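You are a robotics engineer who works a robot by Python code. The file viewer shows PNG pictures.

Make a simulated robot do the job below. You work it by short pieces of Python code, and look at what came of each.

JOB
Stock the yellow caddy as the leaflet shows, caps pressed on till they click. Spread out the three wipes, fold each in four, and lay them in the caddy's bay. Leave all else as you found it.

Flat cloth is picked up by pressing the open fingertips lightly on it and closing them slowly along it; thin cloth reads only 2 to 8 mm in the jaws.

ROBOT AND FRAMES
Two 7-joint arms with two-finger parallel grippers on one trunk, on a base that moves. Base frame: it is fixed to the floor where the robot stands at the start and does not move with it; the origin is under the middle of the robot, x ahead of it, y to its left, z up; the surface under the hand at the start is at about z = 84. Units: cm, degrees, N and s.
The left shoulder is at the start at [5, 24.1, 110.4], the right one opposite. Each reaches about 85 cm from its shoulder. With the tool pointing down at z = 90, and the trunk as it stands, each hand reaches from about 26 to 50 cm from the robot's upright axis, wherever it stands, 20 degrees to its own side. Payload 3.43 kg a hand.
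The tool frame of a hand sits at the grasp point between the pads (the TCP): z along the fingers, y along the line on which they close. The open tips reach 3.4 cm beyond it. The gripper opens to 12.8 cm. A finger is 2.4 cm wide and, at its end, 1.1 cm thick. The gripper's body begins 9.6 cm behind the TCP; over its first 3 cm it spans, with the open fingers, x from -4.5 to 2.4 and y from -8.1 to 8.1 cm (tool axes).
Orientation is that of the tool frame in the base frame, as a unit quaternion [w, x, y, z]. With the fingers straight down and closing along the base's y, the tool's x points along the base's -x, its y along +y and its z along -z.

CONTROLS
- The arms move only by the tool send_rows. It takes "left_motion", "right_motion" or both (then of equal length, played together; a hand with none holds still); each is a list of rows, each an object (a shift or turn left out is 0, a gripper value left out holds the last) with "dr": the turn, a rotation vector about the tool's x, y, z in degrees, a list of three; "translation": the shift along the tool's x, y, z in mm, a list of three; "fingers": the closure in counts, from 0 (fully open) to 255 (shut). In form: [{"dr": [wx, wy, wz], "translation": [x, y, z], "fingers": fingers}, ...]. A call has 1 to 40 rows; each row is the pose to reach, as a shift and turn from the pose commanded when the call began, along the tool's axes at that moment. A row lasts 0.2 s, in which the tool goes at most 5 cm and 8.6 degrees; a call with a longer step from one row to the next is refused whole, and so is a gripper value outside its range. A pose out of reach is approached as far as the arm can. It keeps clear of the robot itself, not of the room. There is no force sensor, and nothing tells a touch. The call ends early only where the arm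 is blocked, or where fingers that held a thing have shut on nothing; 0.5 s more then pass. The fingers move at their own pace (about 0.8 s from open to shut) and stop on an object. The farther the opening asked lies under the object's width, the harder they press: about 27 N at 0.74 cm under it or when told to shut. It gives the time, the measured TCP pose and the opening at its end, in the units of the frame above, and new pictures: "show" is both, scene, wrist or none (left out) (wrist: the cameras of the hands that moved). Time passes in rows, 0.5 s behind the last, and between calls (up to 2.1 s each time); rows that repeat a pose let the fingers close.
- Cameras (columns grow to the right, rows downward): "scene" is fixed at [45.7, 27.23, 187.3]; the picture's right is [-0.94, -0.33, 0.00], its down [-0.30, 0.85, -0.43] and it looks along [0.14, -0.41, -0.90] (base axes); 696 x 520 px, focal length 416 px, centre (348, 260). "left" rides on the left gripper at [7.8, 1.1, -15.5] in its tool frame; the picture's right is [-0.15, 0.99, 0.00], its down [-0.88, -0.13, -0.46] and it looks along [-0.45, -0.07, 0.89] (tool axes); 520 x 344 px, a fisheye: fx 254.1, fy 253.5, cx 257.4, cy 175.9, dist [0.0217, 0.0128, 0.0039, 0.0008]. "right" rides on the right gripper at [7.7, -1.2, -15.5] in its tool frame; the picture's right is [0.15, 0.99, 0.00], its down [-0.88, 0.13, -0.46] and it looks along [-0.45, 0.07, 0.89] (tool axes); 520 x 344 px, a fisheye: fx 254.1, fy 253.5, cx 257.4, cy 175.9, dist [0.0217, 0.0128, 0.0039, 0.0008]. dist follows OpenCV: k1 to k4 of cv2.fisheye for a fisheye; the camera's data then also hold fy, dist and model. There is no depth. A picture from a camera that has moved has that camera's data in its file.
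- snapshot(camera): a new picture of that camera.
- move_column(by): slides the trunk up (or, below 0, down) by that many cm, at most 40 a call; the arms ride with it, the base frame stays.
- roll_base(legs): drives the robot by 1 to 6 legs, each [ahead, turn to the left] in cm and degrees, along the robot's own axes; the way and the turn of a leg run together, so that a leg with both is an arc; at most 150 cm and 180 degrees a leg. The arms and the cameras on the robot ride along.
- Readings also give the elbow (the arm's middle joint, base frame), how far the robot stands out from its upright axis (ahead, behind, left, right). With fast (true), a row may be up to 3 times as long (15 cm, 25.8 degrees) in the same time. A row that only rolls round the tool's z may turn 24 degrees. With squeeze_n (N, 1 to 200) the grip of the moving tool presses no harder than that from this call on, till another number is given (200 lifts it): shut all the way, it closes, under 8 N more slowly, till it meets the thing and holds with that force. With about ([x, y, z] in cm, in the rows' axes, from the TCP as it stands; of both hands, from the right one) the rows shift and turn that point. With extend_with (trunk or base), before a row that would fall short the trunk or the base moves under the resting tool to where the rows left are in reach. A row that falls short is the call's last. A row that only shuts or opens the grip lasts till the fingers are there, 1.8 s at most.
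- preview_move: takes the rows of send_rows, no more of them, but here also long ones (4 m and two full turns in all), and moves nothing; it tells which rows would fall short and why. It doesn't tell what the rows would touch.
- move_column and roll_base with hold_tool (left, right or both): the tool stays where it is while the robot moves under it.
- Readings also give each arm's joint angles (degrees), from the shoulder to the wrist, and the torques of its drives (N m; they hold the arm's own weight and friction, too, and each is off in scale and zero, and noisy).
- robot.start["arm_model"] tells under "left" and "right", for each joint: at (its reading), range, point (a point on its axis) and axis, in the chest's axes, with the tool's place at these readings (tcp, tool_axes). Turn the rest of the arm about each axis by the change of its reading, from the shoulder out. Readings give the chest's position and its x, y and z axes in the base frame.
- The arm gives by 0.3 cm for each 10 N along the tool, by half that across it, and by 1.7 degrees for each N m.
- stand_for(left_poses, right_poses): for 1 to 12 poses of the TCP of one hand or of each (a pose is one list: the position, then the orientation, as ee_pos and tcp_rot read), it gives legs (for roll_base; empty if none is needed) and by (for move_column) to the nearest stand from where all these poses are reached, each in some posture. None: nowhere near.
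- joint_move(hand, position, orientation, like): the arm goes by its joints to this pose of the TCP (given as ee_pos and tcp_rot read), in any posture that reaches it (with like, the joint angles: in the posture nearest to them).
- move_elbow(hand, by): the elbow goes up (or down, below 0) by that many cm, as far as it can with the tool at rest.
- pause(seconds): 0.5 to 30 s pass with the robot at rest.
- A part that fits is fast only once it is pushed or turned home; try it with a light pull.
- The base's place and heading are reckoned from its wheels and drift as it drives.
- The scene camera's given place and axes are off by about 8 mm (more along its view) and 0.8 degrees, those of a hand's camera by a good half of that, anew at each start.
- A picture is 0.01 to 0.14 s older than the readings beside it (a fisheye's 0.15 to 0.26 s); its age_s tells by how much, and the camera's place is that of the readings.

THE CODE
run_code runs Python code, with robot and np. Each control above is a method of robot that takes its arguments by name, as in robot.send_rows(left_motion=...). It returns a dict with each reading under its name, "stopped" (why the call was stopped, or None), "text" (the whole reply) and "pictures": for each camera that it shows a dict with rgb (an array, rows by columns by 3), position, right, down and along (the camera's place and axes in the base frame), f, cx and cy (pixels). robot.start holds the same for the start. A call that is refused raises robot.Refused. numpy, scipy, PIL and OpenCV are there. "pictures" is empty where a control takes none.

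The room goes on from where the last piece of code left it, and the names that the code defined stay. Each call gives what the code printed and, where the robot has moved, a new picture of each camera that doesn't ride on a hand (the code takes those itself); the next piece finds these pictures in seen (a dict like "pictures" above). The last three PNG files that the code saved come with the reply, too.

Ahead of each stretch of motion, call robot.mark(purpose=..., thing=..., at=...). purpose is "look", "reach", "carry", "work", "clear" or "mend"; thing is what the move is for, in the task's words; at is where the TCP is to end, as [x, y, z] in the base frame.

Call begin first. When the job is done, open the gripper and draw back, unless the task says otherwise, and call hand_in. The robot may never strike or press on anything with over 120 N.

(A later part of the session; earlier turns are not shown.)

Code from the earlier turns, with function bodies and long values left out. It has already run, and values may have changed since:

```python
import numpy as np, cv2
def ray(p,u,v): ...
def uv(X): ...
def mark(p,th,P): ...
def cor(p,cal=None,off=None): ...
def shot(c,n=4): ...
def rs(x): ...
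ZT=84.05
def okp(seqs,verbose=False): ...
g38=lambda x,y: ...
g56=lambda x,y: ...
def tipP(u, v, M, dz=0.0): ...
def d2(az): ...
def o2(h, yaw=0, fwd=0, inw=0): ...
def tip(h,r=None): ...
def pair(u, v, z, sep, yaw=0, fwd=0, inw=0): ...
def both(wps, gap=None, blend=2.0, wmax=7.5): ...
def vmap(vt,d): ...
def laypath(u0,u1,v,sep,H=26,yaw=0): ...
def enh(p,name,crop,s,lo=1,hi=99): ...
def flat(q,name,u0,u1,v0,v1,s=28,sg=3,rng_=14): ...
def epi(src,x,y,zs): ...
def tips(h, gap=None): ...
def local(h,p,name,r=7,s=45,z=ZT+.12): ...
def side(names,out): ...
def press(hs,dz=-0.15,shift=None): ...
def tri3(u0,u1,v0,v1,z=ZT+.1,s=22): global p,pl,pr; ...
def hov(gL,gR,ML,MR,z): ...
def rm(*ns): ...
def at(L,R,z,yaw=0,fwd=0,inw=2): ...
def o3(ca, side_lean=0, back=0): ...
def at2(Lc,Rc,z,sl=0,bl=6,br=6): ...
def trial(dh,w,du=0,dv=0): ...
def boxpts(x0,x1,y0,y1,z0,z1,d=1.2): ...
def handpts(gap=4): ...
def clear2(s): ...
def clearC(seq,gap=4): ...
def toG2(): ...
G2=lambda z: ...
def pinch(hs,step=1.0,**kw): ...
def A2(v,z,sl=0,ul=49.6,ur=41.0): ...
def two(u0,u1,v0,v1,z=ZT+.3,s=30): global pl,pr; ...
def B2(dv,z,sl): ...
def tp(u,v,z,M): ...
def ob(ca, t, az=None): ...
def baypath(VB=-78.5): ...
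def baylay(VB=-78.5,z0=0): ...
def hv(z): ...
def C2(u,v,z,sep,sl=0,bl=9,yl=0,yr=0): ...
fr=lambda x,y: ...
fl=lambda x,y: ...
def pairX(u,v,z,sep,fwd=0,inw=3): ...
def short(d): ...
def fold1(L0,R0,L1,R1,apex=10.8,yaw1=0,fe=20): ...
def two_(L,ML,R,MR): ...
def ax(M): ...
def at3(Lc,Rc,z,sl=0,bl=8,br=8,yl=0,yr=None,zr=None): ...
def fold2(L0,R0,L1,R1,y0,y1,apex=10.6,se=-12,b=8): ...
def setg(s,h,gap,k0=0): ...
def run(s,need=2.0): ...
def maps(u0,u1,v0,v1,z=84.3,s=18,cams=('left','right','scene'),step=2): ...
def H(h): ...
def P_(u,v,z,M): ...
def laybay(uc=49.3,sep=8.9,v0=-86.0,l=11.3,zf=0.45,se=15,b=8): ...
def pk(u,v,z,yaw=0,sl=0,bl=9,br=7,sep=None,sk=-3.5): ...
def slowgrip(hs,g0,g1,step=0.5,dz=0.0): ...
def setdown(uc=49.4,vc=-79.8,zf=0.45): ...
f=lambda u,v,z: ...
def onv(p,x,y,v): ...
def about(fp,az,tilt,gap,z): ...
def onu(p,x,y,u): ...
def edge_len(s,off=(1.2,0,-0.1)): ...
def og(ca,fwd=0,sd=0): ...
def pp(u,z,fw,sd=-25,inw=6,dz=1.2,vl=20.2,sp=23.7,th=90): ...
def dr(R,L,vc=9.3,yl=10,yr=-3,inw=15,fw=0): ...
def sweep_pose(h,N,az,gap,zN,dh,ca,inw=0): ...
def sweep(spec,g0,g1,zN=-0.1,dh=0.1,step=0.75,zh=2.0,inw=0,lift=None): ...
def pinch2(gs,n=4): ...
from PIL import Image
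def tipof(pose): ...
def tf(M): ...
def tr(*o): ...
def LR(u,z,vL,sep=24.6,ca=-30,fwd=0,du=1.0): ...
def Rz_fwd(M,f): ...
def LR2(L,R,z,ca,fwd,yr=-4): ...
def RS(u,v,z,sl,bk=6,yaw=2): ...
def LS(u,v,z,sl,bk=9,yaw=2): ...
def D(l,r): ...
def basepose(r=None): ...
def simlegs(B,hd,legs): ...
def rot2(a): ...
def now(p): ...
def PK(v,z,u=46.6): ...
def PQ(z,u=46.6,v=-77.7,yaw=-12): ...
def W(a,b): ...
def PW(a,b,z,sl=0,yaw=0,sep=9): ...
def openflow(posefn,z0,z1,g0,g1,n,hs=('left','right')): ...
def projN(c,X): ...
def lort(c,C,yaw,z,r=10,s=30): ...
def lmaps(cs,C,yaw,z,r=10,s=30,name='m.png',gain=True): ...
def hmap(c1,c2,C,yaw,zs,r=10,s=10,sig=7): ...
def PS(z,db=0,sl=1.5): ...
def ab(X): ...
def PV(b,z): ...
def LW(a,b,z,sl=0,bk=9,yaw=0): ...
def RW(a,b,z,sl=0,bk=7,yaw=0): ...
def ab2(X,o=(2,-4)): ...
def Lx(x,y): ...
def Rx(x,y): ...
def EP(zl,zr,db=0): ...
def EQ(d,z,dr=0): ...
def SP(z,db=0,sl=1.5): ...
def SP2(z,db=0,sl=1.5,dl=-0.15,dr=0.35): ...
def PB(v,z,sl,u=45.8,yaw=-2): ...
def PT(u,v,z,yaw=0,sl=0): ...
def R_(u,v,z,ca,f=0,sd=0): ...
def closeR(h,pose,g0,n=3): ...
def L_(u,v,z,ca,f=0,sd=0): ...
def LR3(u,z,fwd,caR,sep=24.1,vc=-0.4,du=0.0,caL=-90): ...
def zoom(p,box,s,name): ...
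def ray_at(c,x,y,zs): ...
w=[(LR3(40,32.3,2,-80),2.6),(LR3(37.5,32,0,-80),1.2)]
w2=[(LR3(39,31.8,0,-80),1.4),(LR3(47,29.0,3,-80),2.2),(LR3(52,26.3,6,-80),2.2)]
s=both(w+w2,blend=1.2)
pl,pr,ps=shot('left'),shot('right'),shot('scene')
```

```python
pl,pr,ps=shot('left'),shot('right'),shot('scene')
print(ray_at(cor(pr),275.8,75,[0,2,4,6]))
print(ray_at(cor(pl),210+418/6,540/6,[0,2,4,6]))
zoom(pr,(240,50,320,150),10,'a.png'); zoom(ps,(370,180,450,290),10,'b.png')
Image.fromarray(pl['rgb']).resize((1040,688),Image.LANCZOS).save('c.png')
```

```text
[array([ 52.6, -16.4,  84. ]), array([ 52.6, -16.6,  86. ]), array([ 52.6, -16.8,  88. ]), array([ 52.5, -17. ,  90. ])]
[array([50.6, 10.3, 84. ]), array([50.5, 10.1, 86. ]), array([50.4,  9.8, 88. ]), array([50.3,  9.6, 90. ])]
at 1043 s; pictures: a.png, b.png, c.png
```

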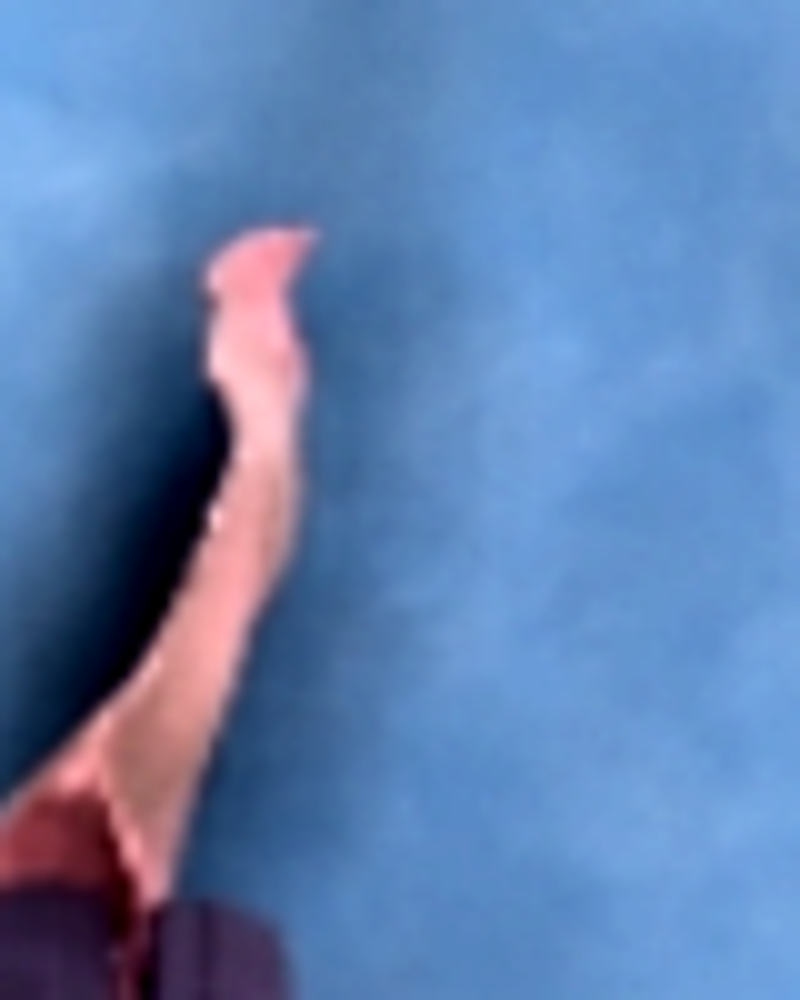

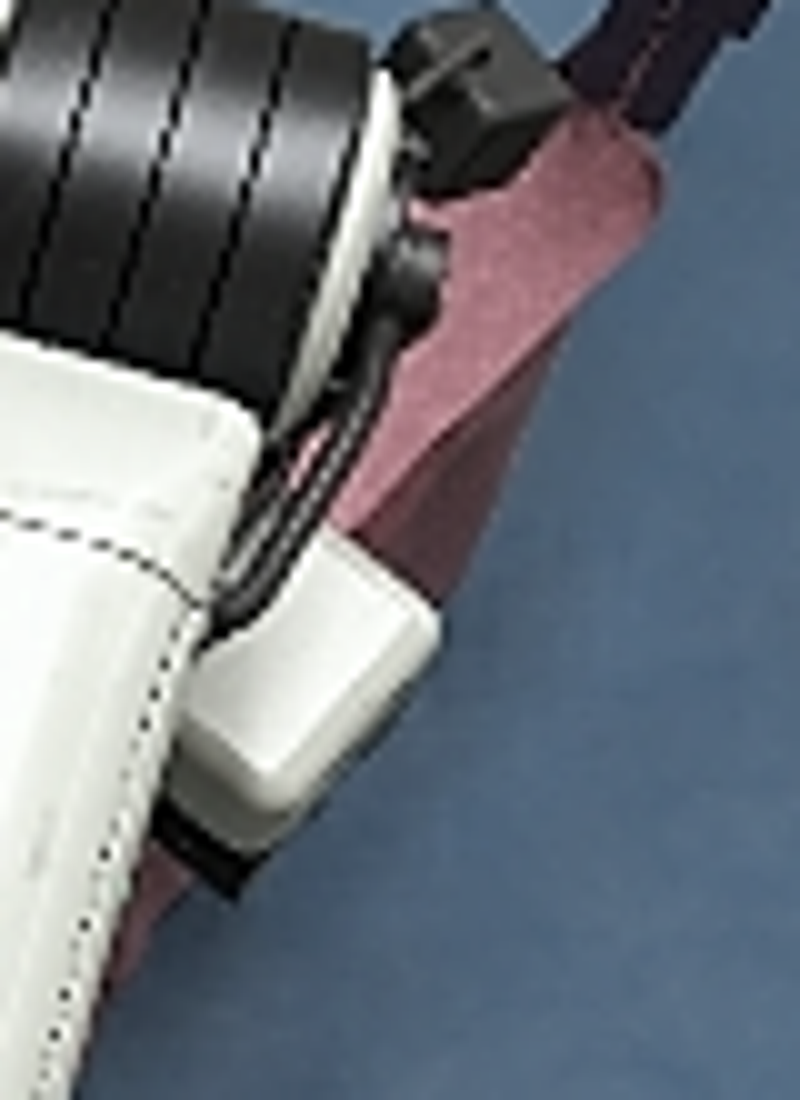

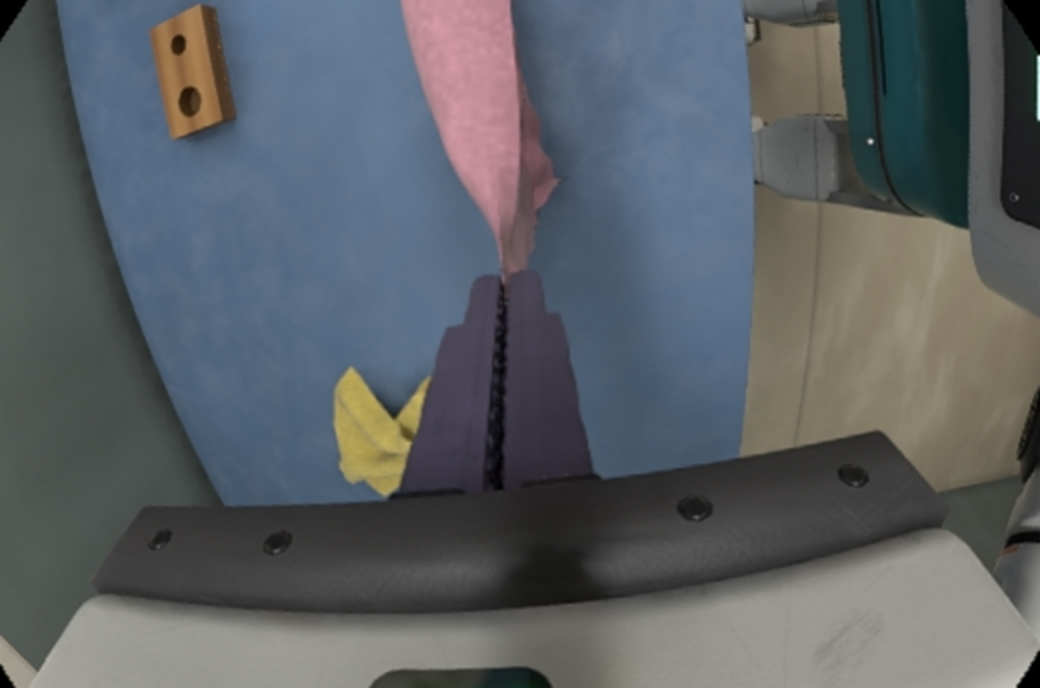

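```python
w=[(LR3(49,28.8,5,-80),1.8),(LR3(39,28.6,0,-80),2.0),(LR3(36.3,27.8,0,-80),0.9)]
w2=[(LR3(37.3,27.2,0,-80),0.6),(LR3(41,25.9,1,-80),1.2),(LR3(46.5,23.9,3,-80),1.6),(LR3(50,21.7,5,-80),1.6)]
s=both(w+w2,blend=0.8); print(len(s['left']))
mark('work','pink wipe',w2[-1][0]['left'][0])
run(s)
pl,pr,ps=shot('left'),shot('right'),shot('scene')
zoom(pr,(220,40,380,200),6,'a.png'); zoom(pl,(210,0,370,160),6,'b.png')
```

```text
23
t 1047.9 stopped None
  left [ 49.74  11.83 109.11] err [ 0.04  0.06 -0.02] 0.3deg gap 0.22 [130.  34. -96. 105. -58.  94. -20.]
  right [ 49.72 -12.56 109.17] err [0.02 0.01 0.04] 0.5deg gap 0.17 [ 144.   35. -113.  107.  -49.   86.  145.]
at 1048 s; pictures: scene, a.png, b.png
```

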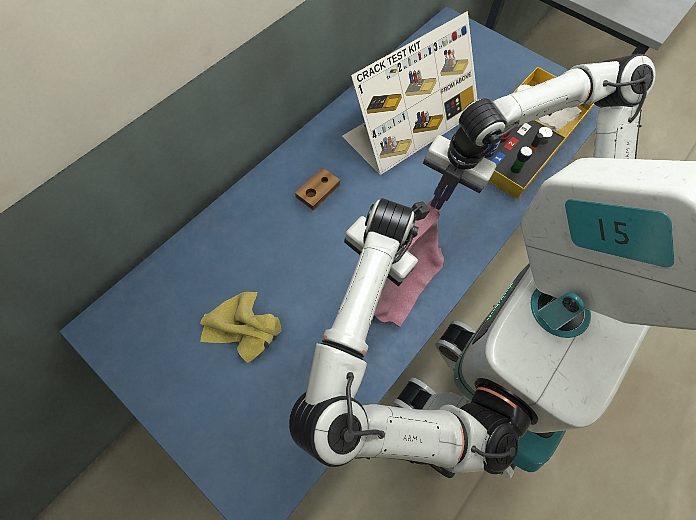

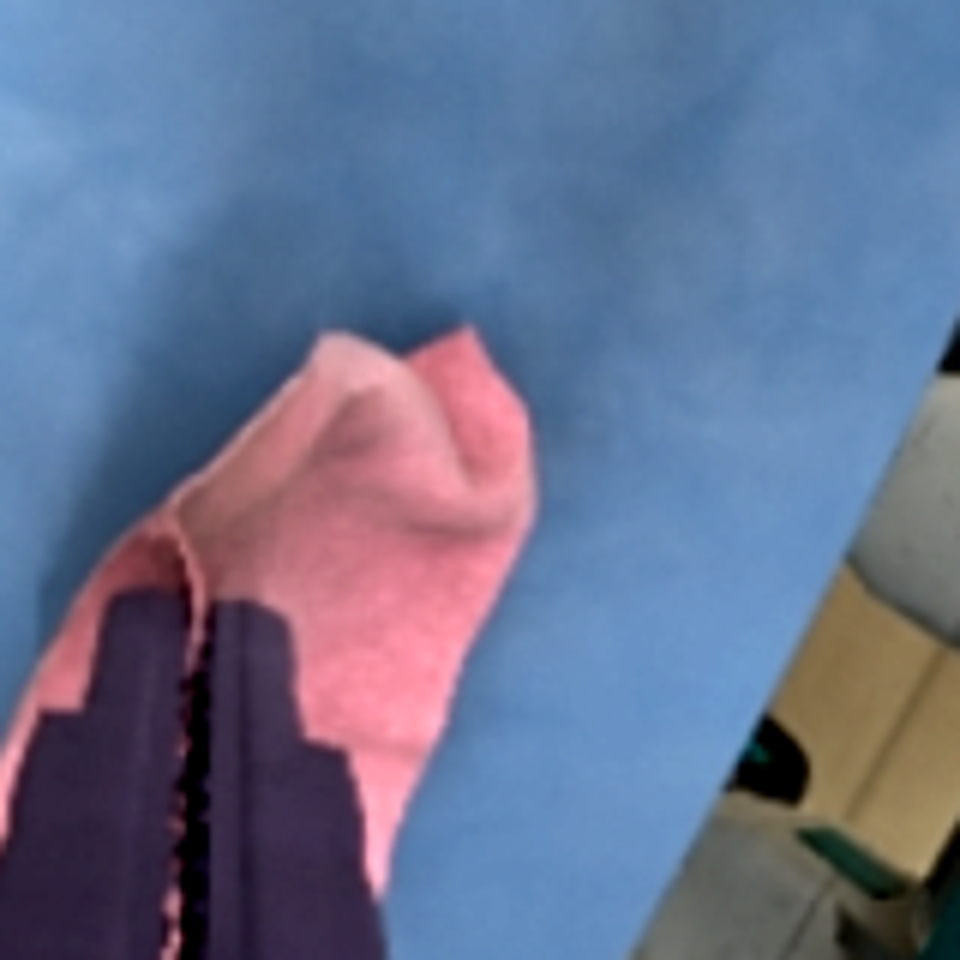

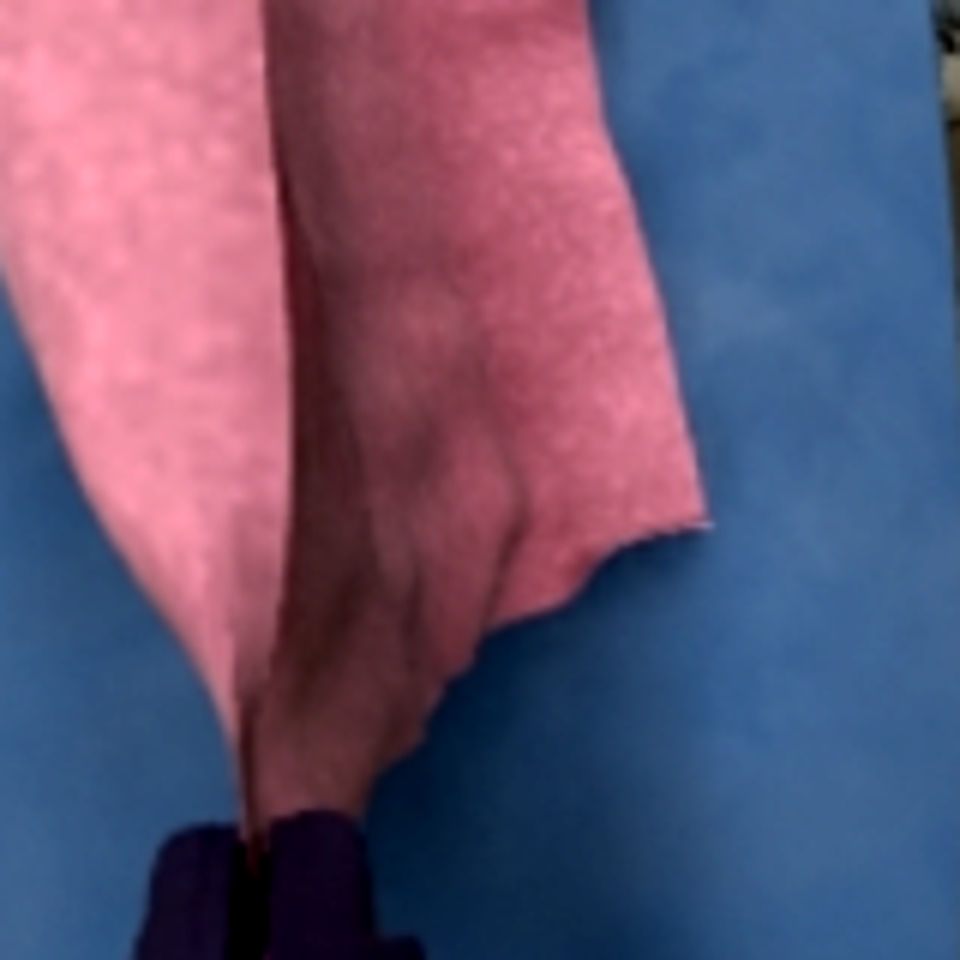

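```python
maps(34,62,-22,18,z=84.3,s=15)
zoom(pr,(250,75,330,155),12,'a.png'); zoom(ps,(400,225,460,295),15,'b.png')
```

```text
at 1048 s; pictures: abc.png, a.png, b.png
```

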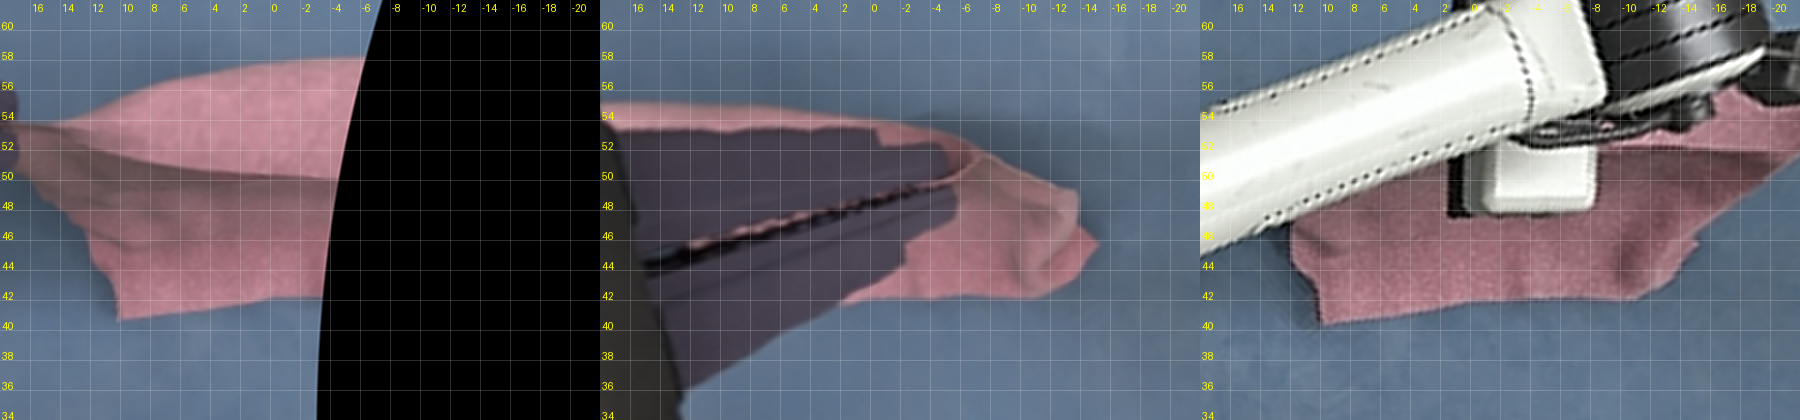

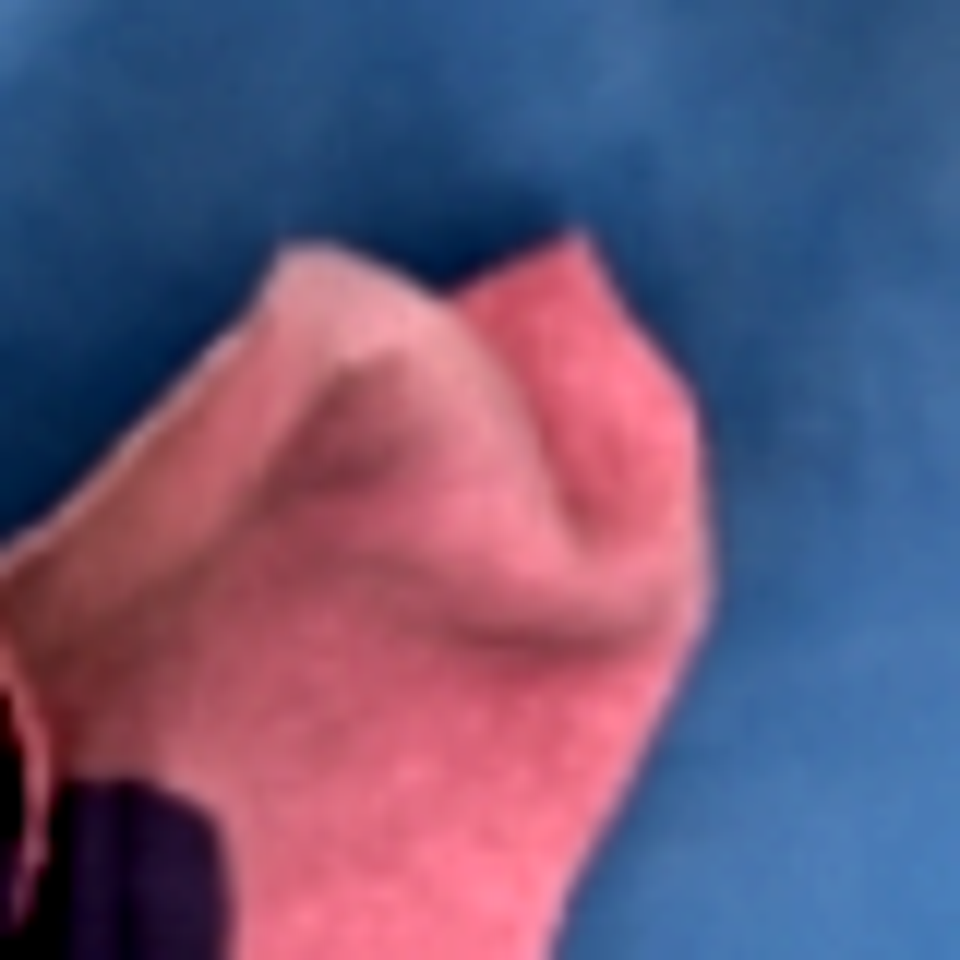

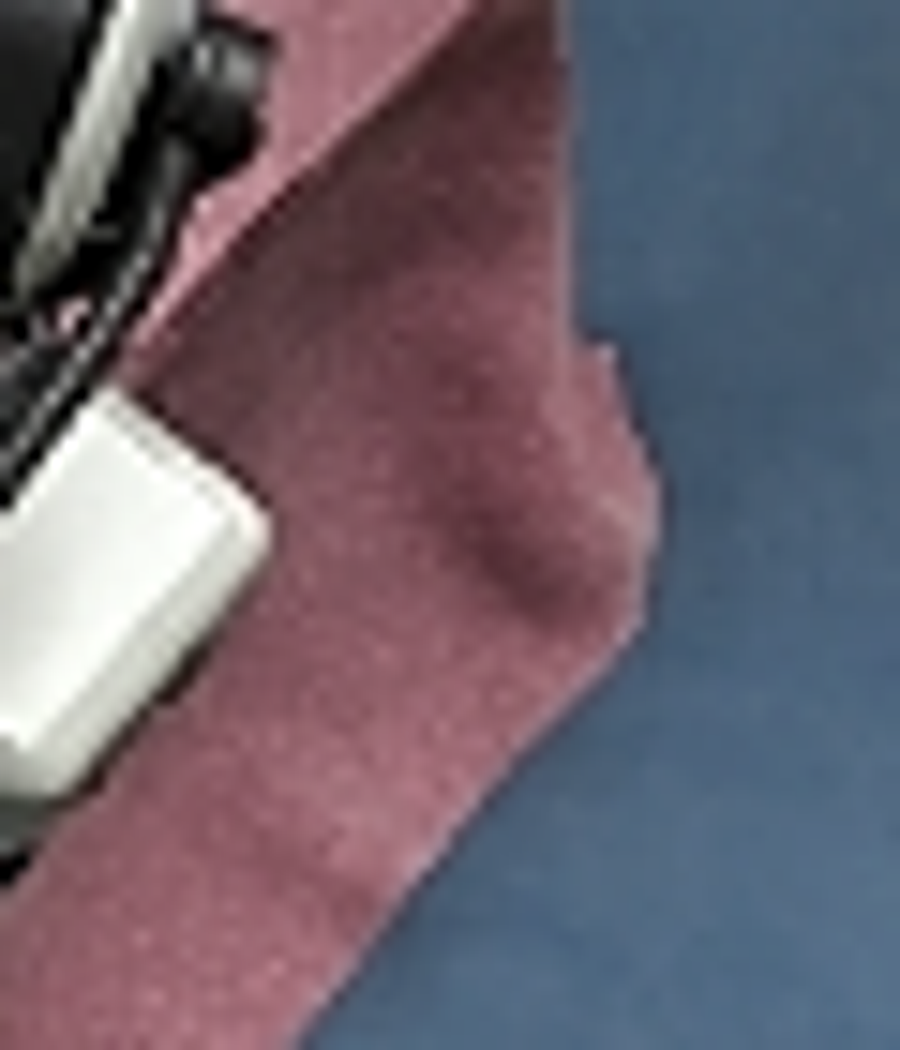

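```python
def LR4(u,z,fwd,caR=-80,sep=25.3,dzr=-2.0,vc=-0.4,du=0.0,caL=-90):
    return two_((u,vc+sep/2,z),Rz_fwd(og(caL,0,-2),fwd),(u+du,vc-sep/2,z+dzr),Rz_fwd(og(caR,0,2),fwd))
w=[(LR4(45,27.5,2,sep=24.4,dzr=0),2.0),(LR4(38,29.5,0,sep=25.1,dzr=-2.0),1.6)]
s=both(w,blend=1.5)
mark('mend','pink wipe',w[-1][0]['left'][0])
run(s)
pl,pr,ps=shot('left'),shot('right'),shot('scene')
Image.fromarray(pl['rgb']).resize((1040,688),Image.LANCZOS).save('a.png')
Image.fromarray(pr['rgb']).resize((1040,688),Image.LANCZOS).save('b.png')
zoom(ps,(370,190,490,350),7,'c.png')
```

```text
t 1050.3 stopped None
  left [ 38.    12.31 116.97] err [-0.    0.04  0.02] 0.1deg gap 0.22 [142.  36. -87. 109. -38. 103. -10.]
  right [ 38.01 -13.01 114.97] err [0.01 0.06 0.02] 0.2deg gap 0.17 [ 156.   39. -105.  114.  -32.   95.  153.]
at 1051 s; pictures: scene, a.png, b.png, c.png
```

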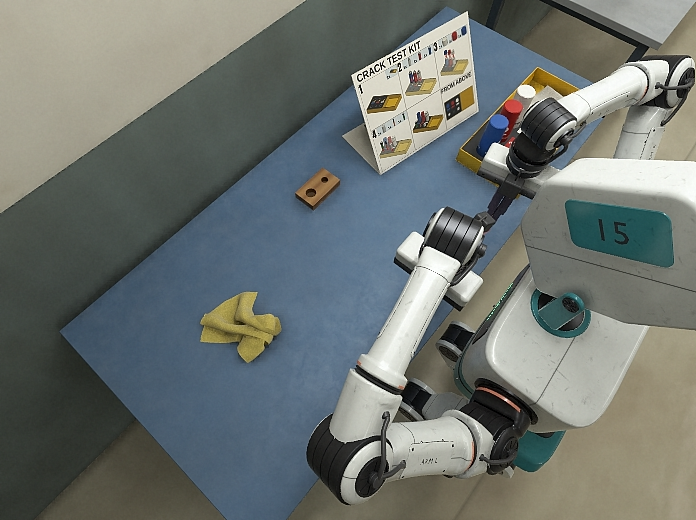

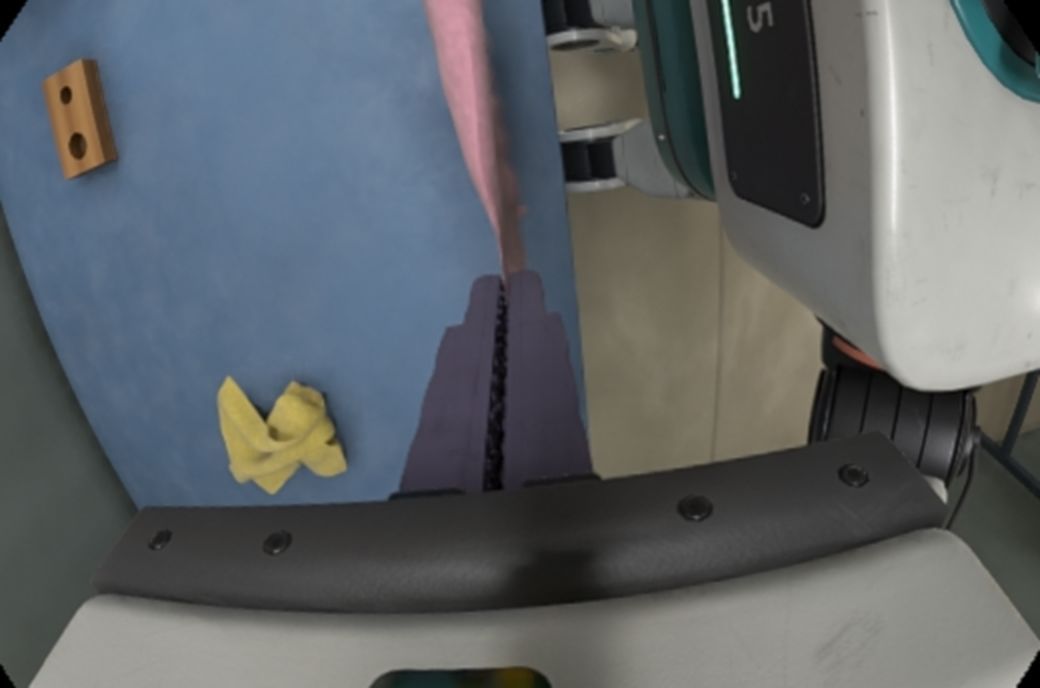

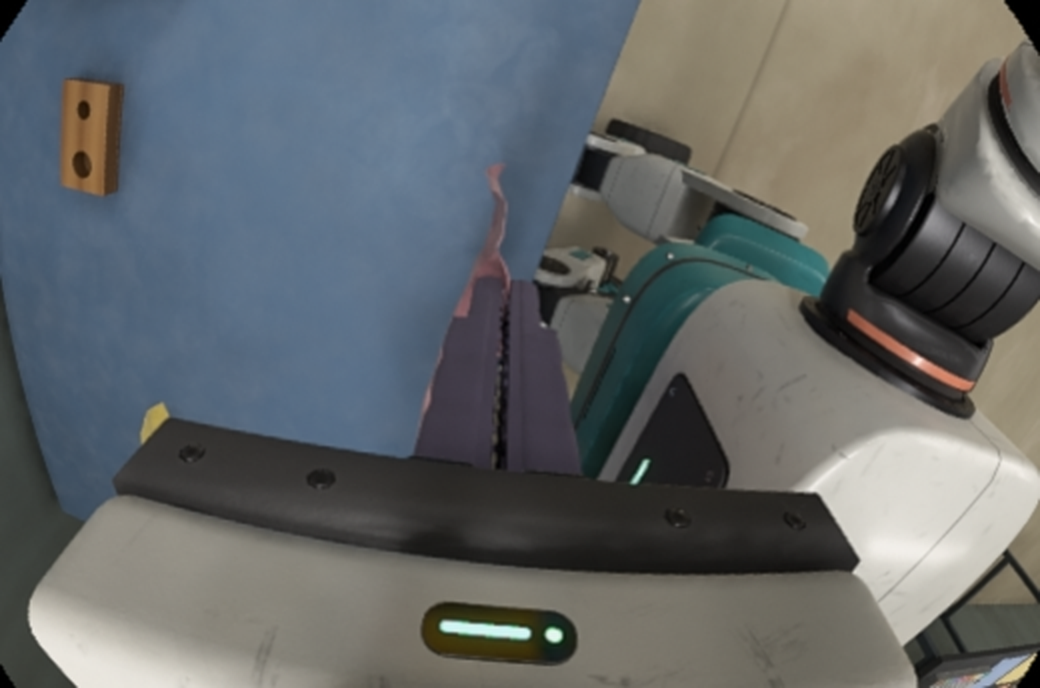

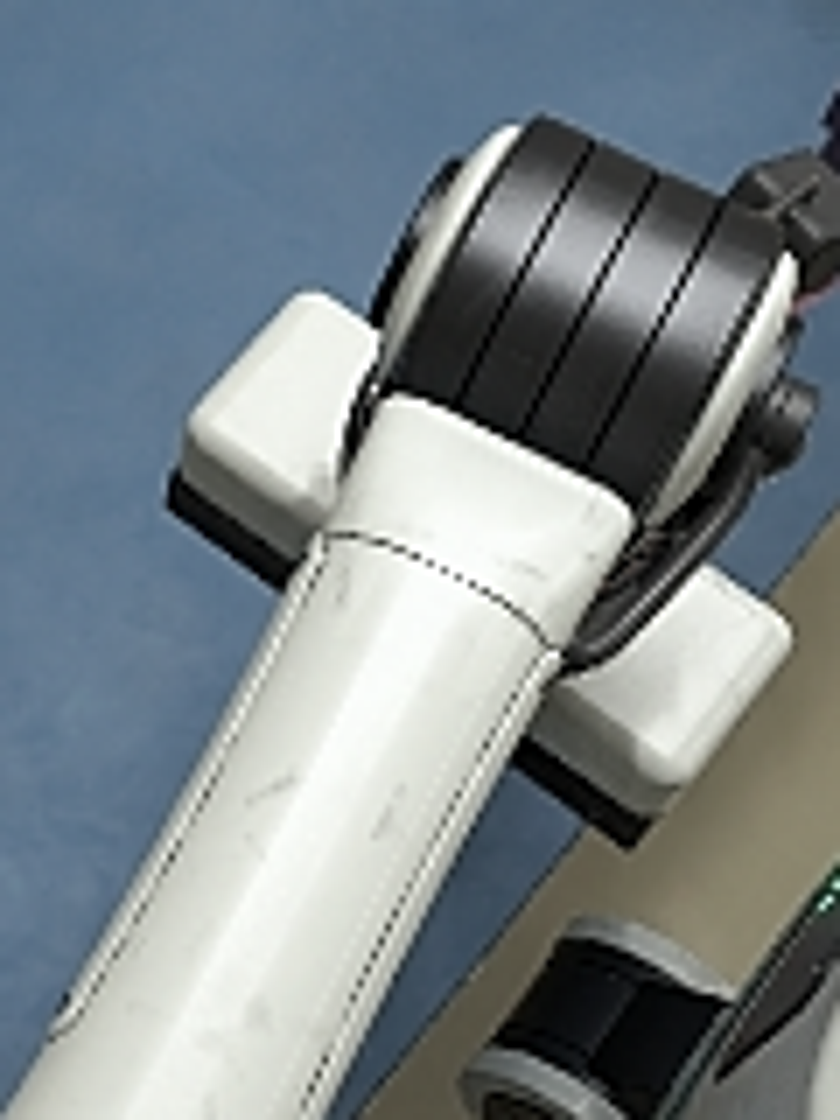

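```python
print(ray_at(cor(pr),251,82,[0,2,4]),ray_at(cor(pl),262,105,[0,2,4]))
K=dict(sep=25.3,dzr=-2.0)
w2=[(LR4(39.3,27.9,0,**K),1.0),(LR4(43,26.2,1,**K),1.2),(LR4(48,23.8,3,**K),1.6),(LR4(51,21.5,5,**K),1.6)]
s=both(w2,blend=0.8); print(len(s['left']))
mark('work','pink wipe',w2[-1][0]['left'][0])
run(s)
maps(34,62,-22,18,z=84.3,s=15)
zoom(pr,(230,60,350,180),8,'a.png')
```

```text
[array([ 39.4, -14.1,  84. ]), array([ 39.4, -14.4,  86. ]), array([ 39.4, -14.7,  88. ])] [array([37.3, 13.7, 84. ]), array([37.3, 13.3, 86. ]), array([37.2, 13. , 88. ])]
12
t 1054.2 stopped None
  left [ 50.69  12.35 108.93] err [-0.01 -0.02 -0.  ] 0.4deg gap 0.22 [130.  34. -97. 104. -58.  94. -22.]
  right [ 50.74 -13.12 106.87] err [ 0.04  0.05 -0.06] 0.3deg gap 0.17 [ 142.   35. -115.  109.  -52.   83.  144.]
at 1055 s; pictures: scene, abc.png, a.png
```

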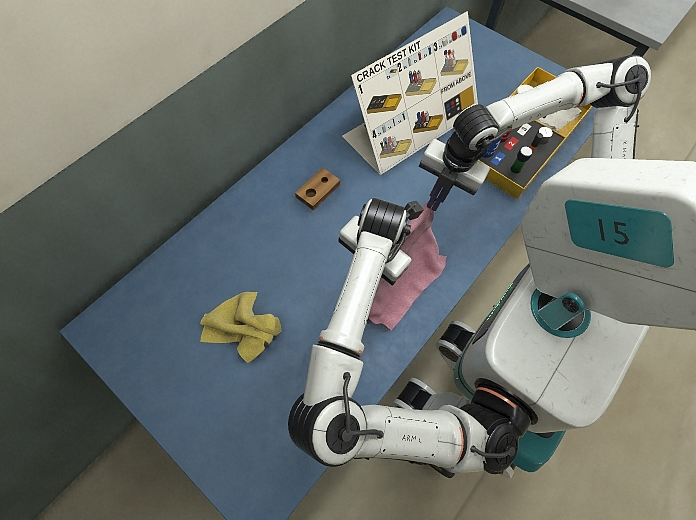

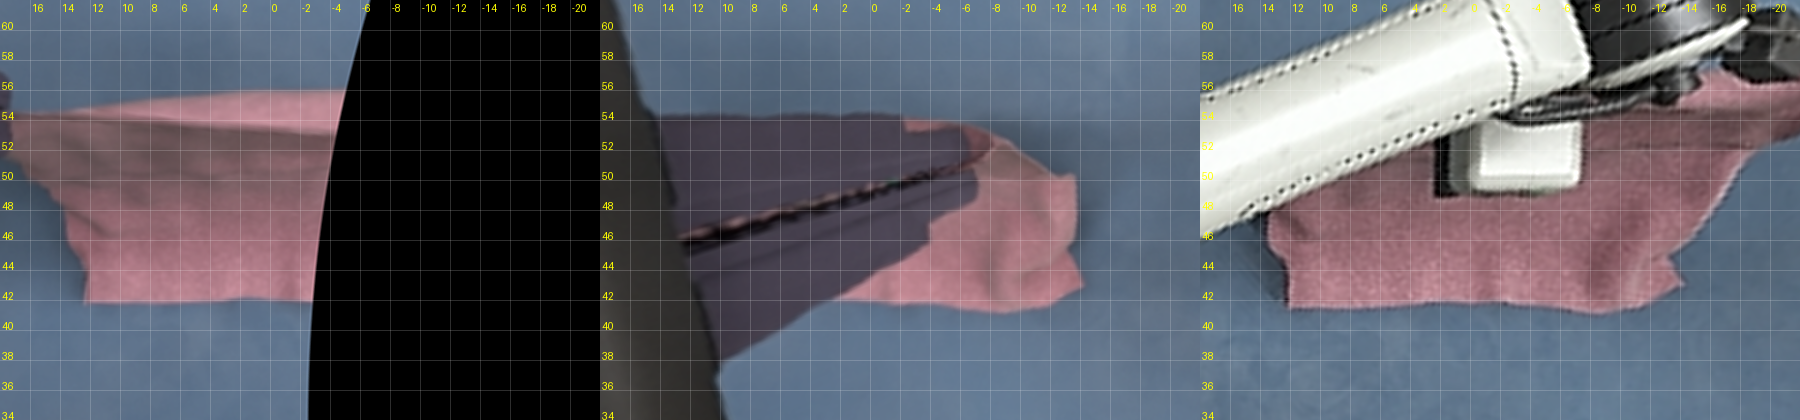

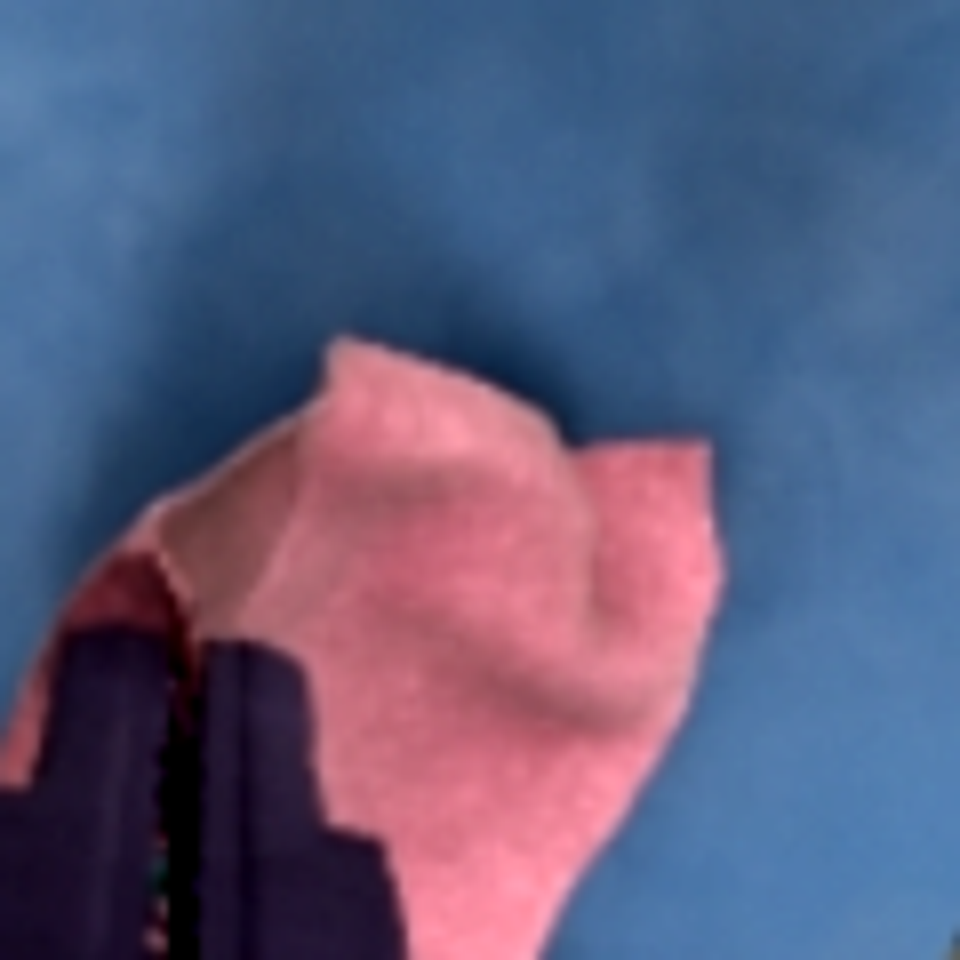

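```python
w2=[(LR4(56.5,17.6,8,sep=25.3,dzr=-1.9,du=-0.2),1.7),(LR4(61,13.2,11,sep=25.3,dzr=-1.7,du=-0.5),1.7),(LR4(63,10.6,12,sep=25.3,dzr=-1.5,du=-0.8),1.4)]
s=both(w2,blend=1.5); print(len(s['left']))
mark('work','pink wipe',w2[-1][0]['left'][0])
run(s)
maps(36,70,-22,18,z=84.3,s=15)
zoom(pr,(230,60,440,260),5,'a.png')
```

```text
12
t 1057.6 stopped None
  left [62.31 12.4  97.94] err [ 0.02  0.03 -0.03] 0.4deg gap 0.22 [ 116.   30. -106.   95.  -77.   79.  -29.]
  right [ 61.52 -13.14  96.49] err [0.02 0.03 0.02] 0.4deg gap 0.17 [ 128.   30. -124.  101.  -69.   67.  141.]
at 1058 s; pictures: scene, abc.png, a.png
```

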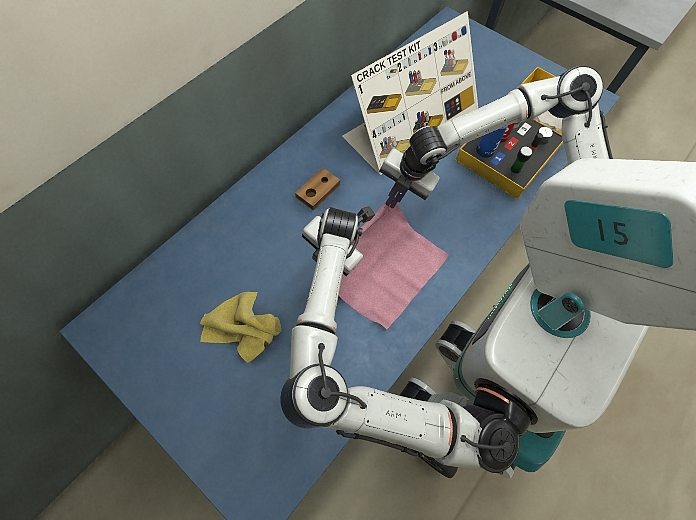

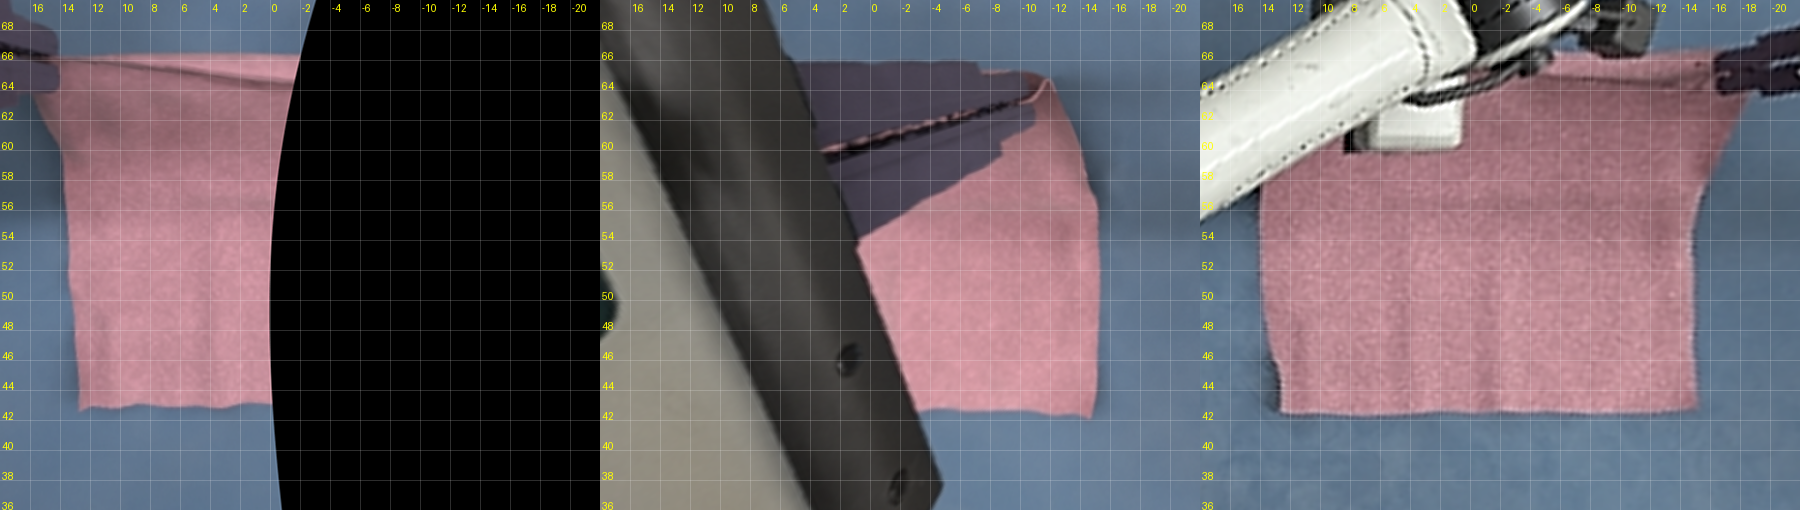

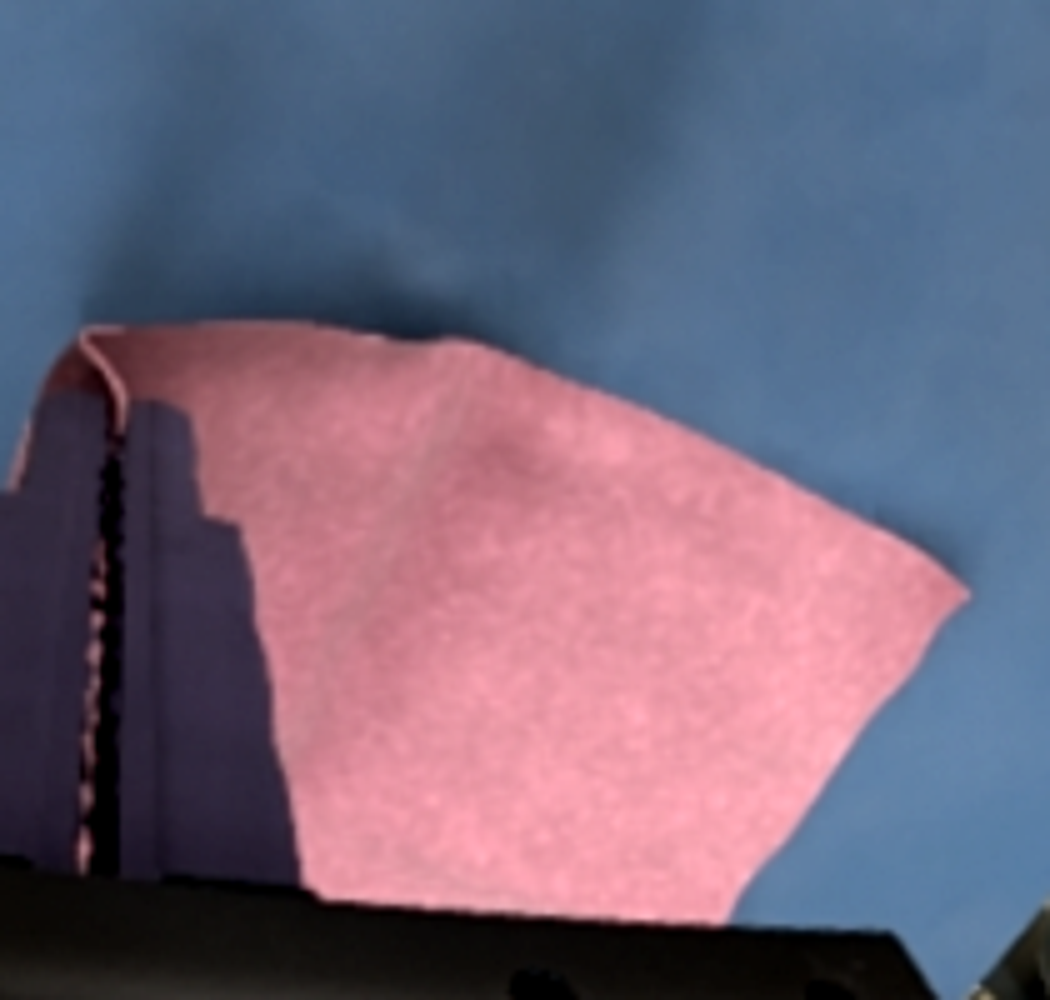

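```python
def FB(L,R,fl,caR,fr,sdr=2,caL=-90):
    return two_(L,Rz_fwd(og(caL,0,-2),fl),R,Rz_fwd(og(caR,0,sdr),fr))
w=[(FB((56.8,12.1,11.0),(56.8,-13.0,9.3),10,-62,8),2.0),(FB((50.3,12.0,7.3),(51.3,-12.9,6.0),14,-32,6,3),2.0),(FB((47.2,11.9,3.6),(48.5,-12.9,3.3),17,-14,5,4),1.4)]
s=both(w,blend=1.5); print(len(s['left']))
mark('work','pink wipe',w[-1][0]['left'][0])
run(s)
maps(36,64,-22,18,z=84.3,s=15)
Image.fromarray(pl['rgb']).resize((1040,688),Image.LANCZOS).save('a.png')
Image.fromarray(pr['rgb']).resize((1040,688),Image.LANCZOS).save('b.png')
```

```text
12
t 1060.3 stopped None
  left [46.24 12.05 90.95] err [0.03 0.03 0.05] 0.3deg gap 0.22 [ 118.   37. -110.  137.  -94.   72.    8.]
  right [ 48.22 -13.15  90.72] err [ 0.02 -0.01 -0.01] 0.3deg gap 0.17 [ 124.   40. -119.  127.  -77.   66.   94.]
at 1060 s; pictures: scene, abc.png, a.png, b.png
```

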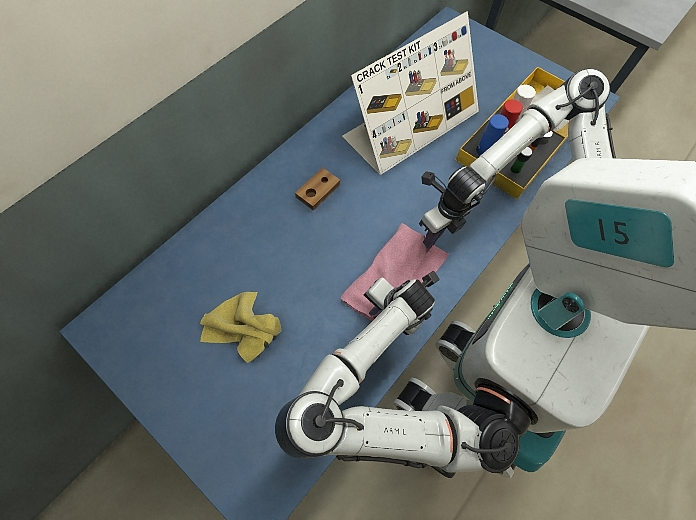

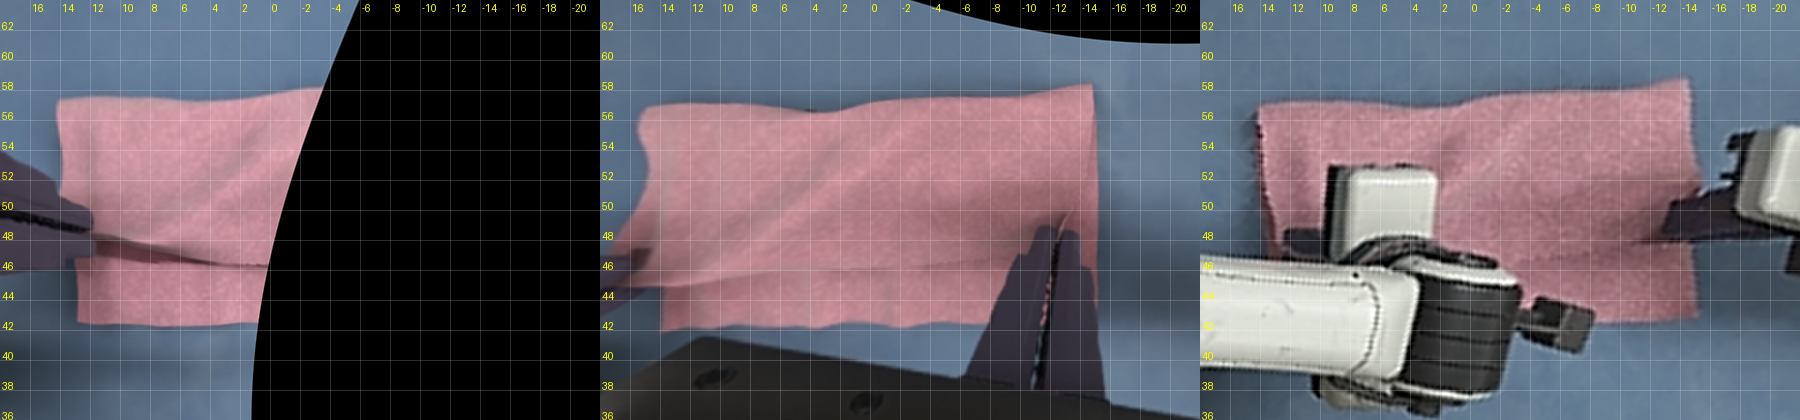

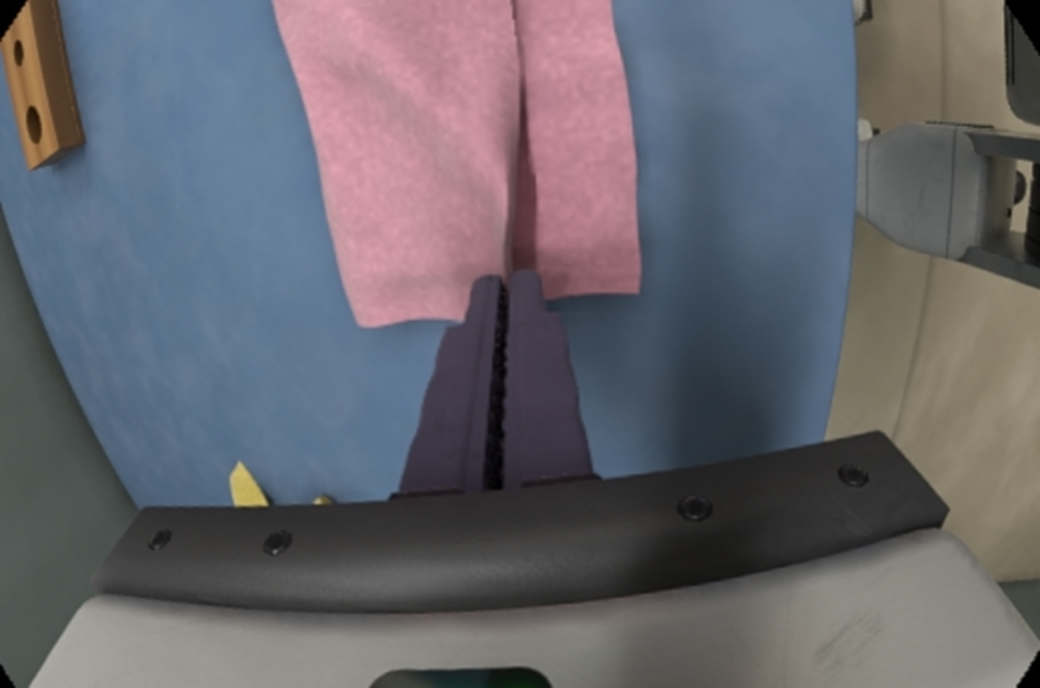

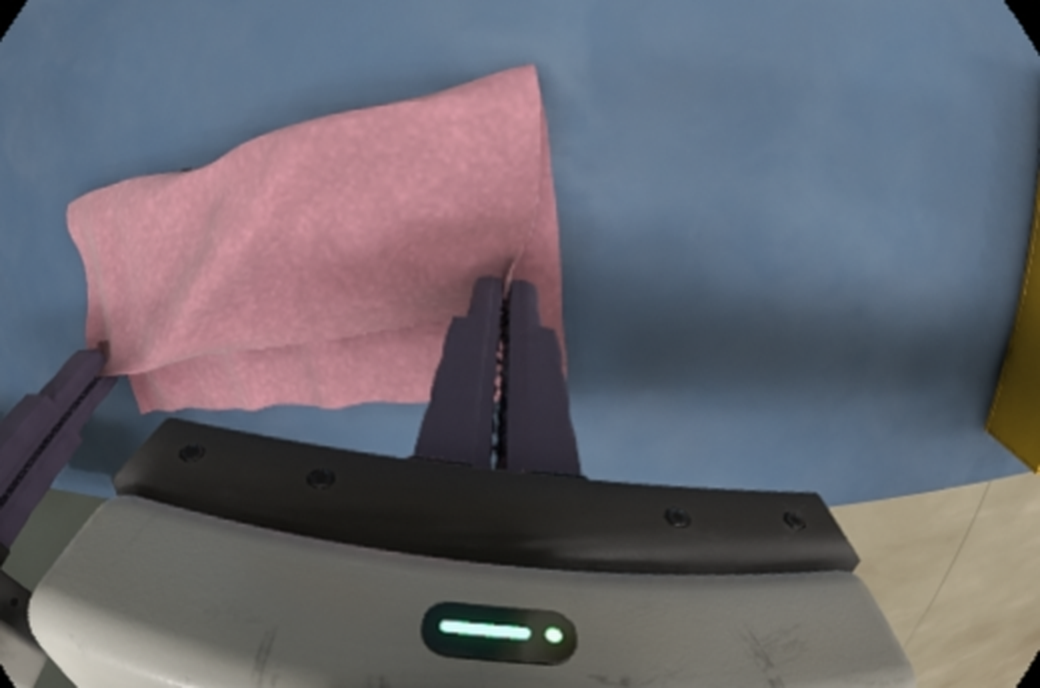

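```python
w=[(FB((45.5,11.8,2.5),(45.6,-12.9,2.5),19,-8,5,5),1.2),(FB((45.0,11.8,1.4),(44.8,-12.9,1.4),20,-5,5,6),0.8)]
s=both(w,blend=1.2); print(len(s['left']))
mark('work','pink wipe',w[-1][0]['left'][0])
run(s)
maps(36,64,-22,18,z=84.4,s=15)
zoom(pl,(150,0,350,200),5,'a.png'); zoom(pr,(20,0,320,230),4,'b.png')
```

```text
6
t 1062.1 stopped None
  left [43.76 11.97 88.69] err [-0.08  0.05  0.05] 0.2deg gap 0.22 [ 116.   34. -113.  144. -103.   72.   19.]
  right [ 44.45 -13.26  88.83] err [-0.05 -0.    0.01] 0.2deg gap 0.17 [ 124.   43. -121.  136.  -82.   62.   92.]
at 1062 s; pictures: scene, abc.png, a.png, b.png
```

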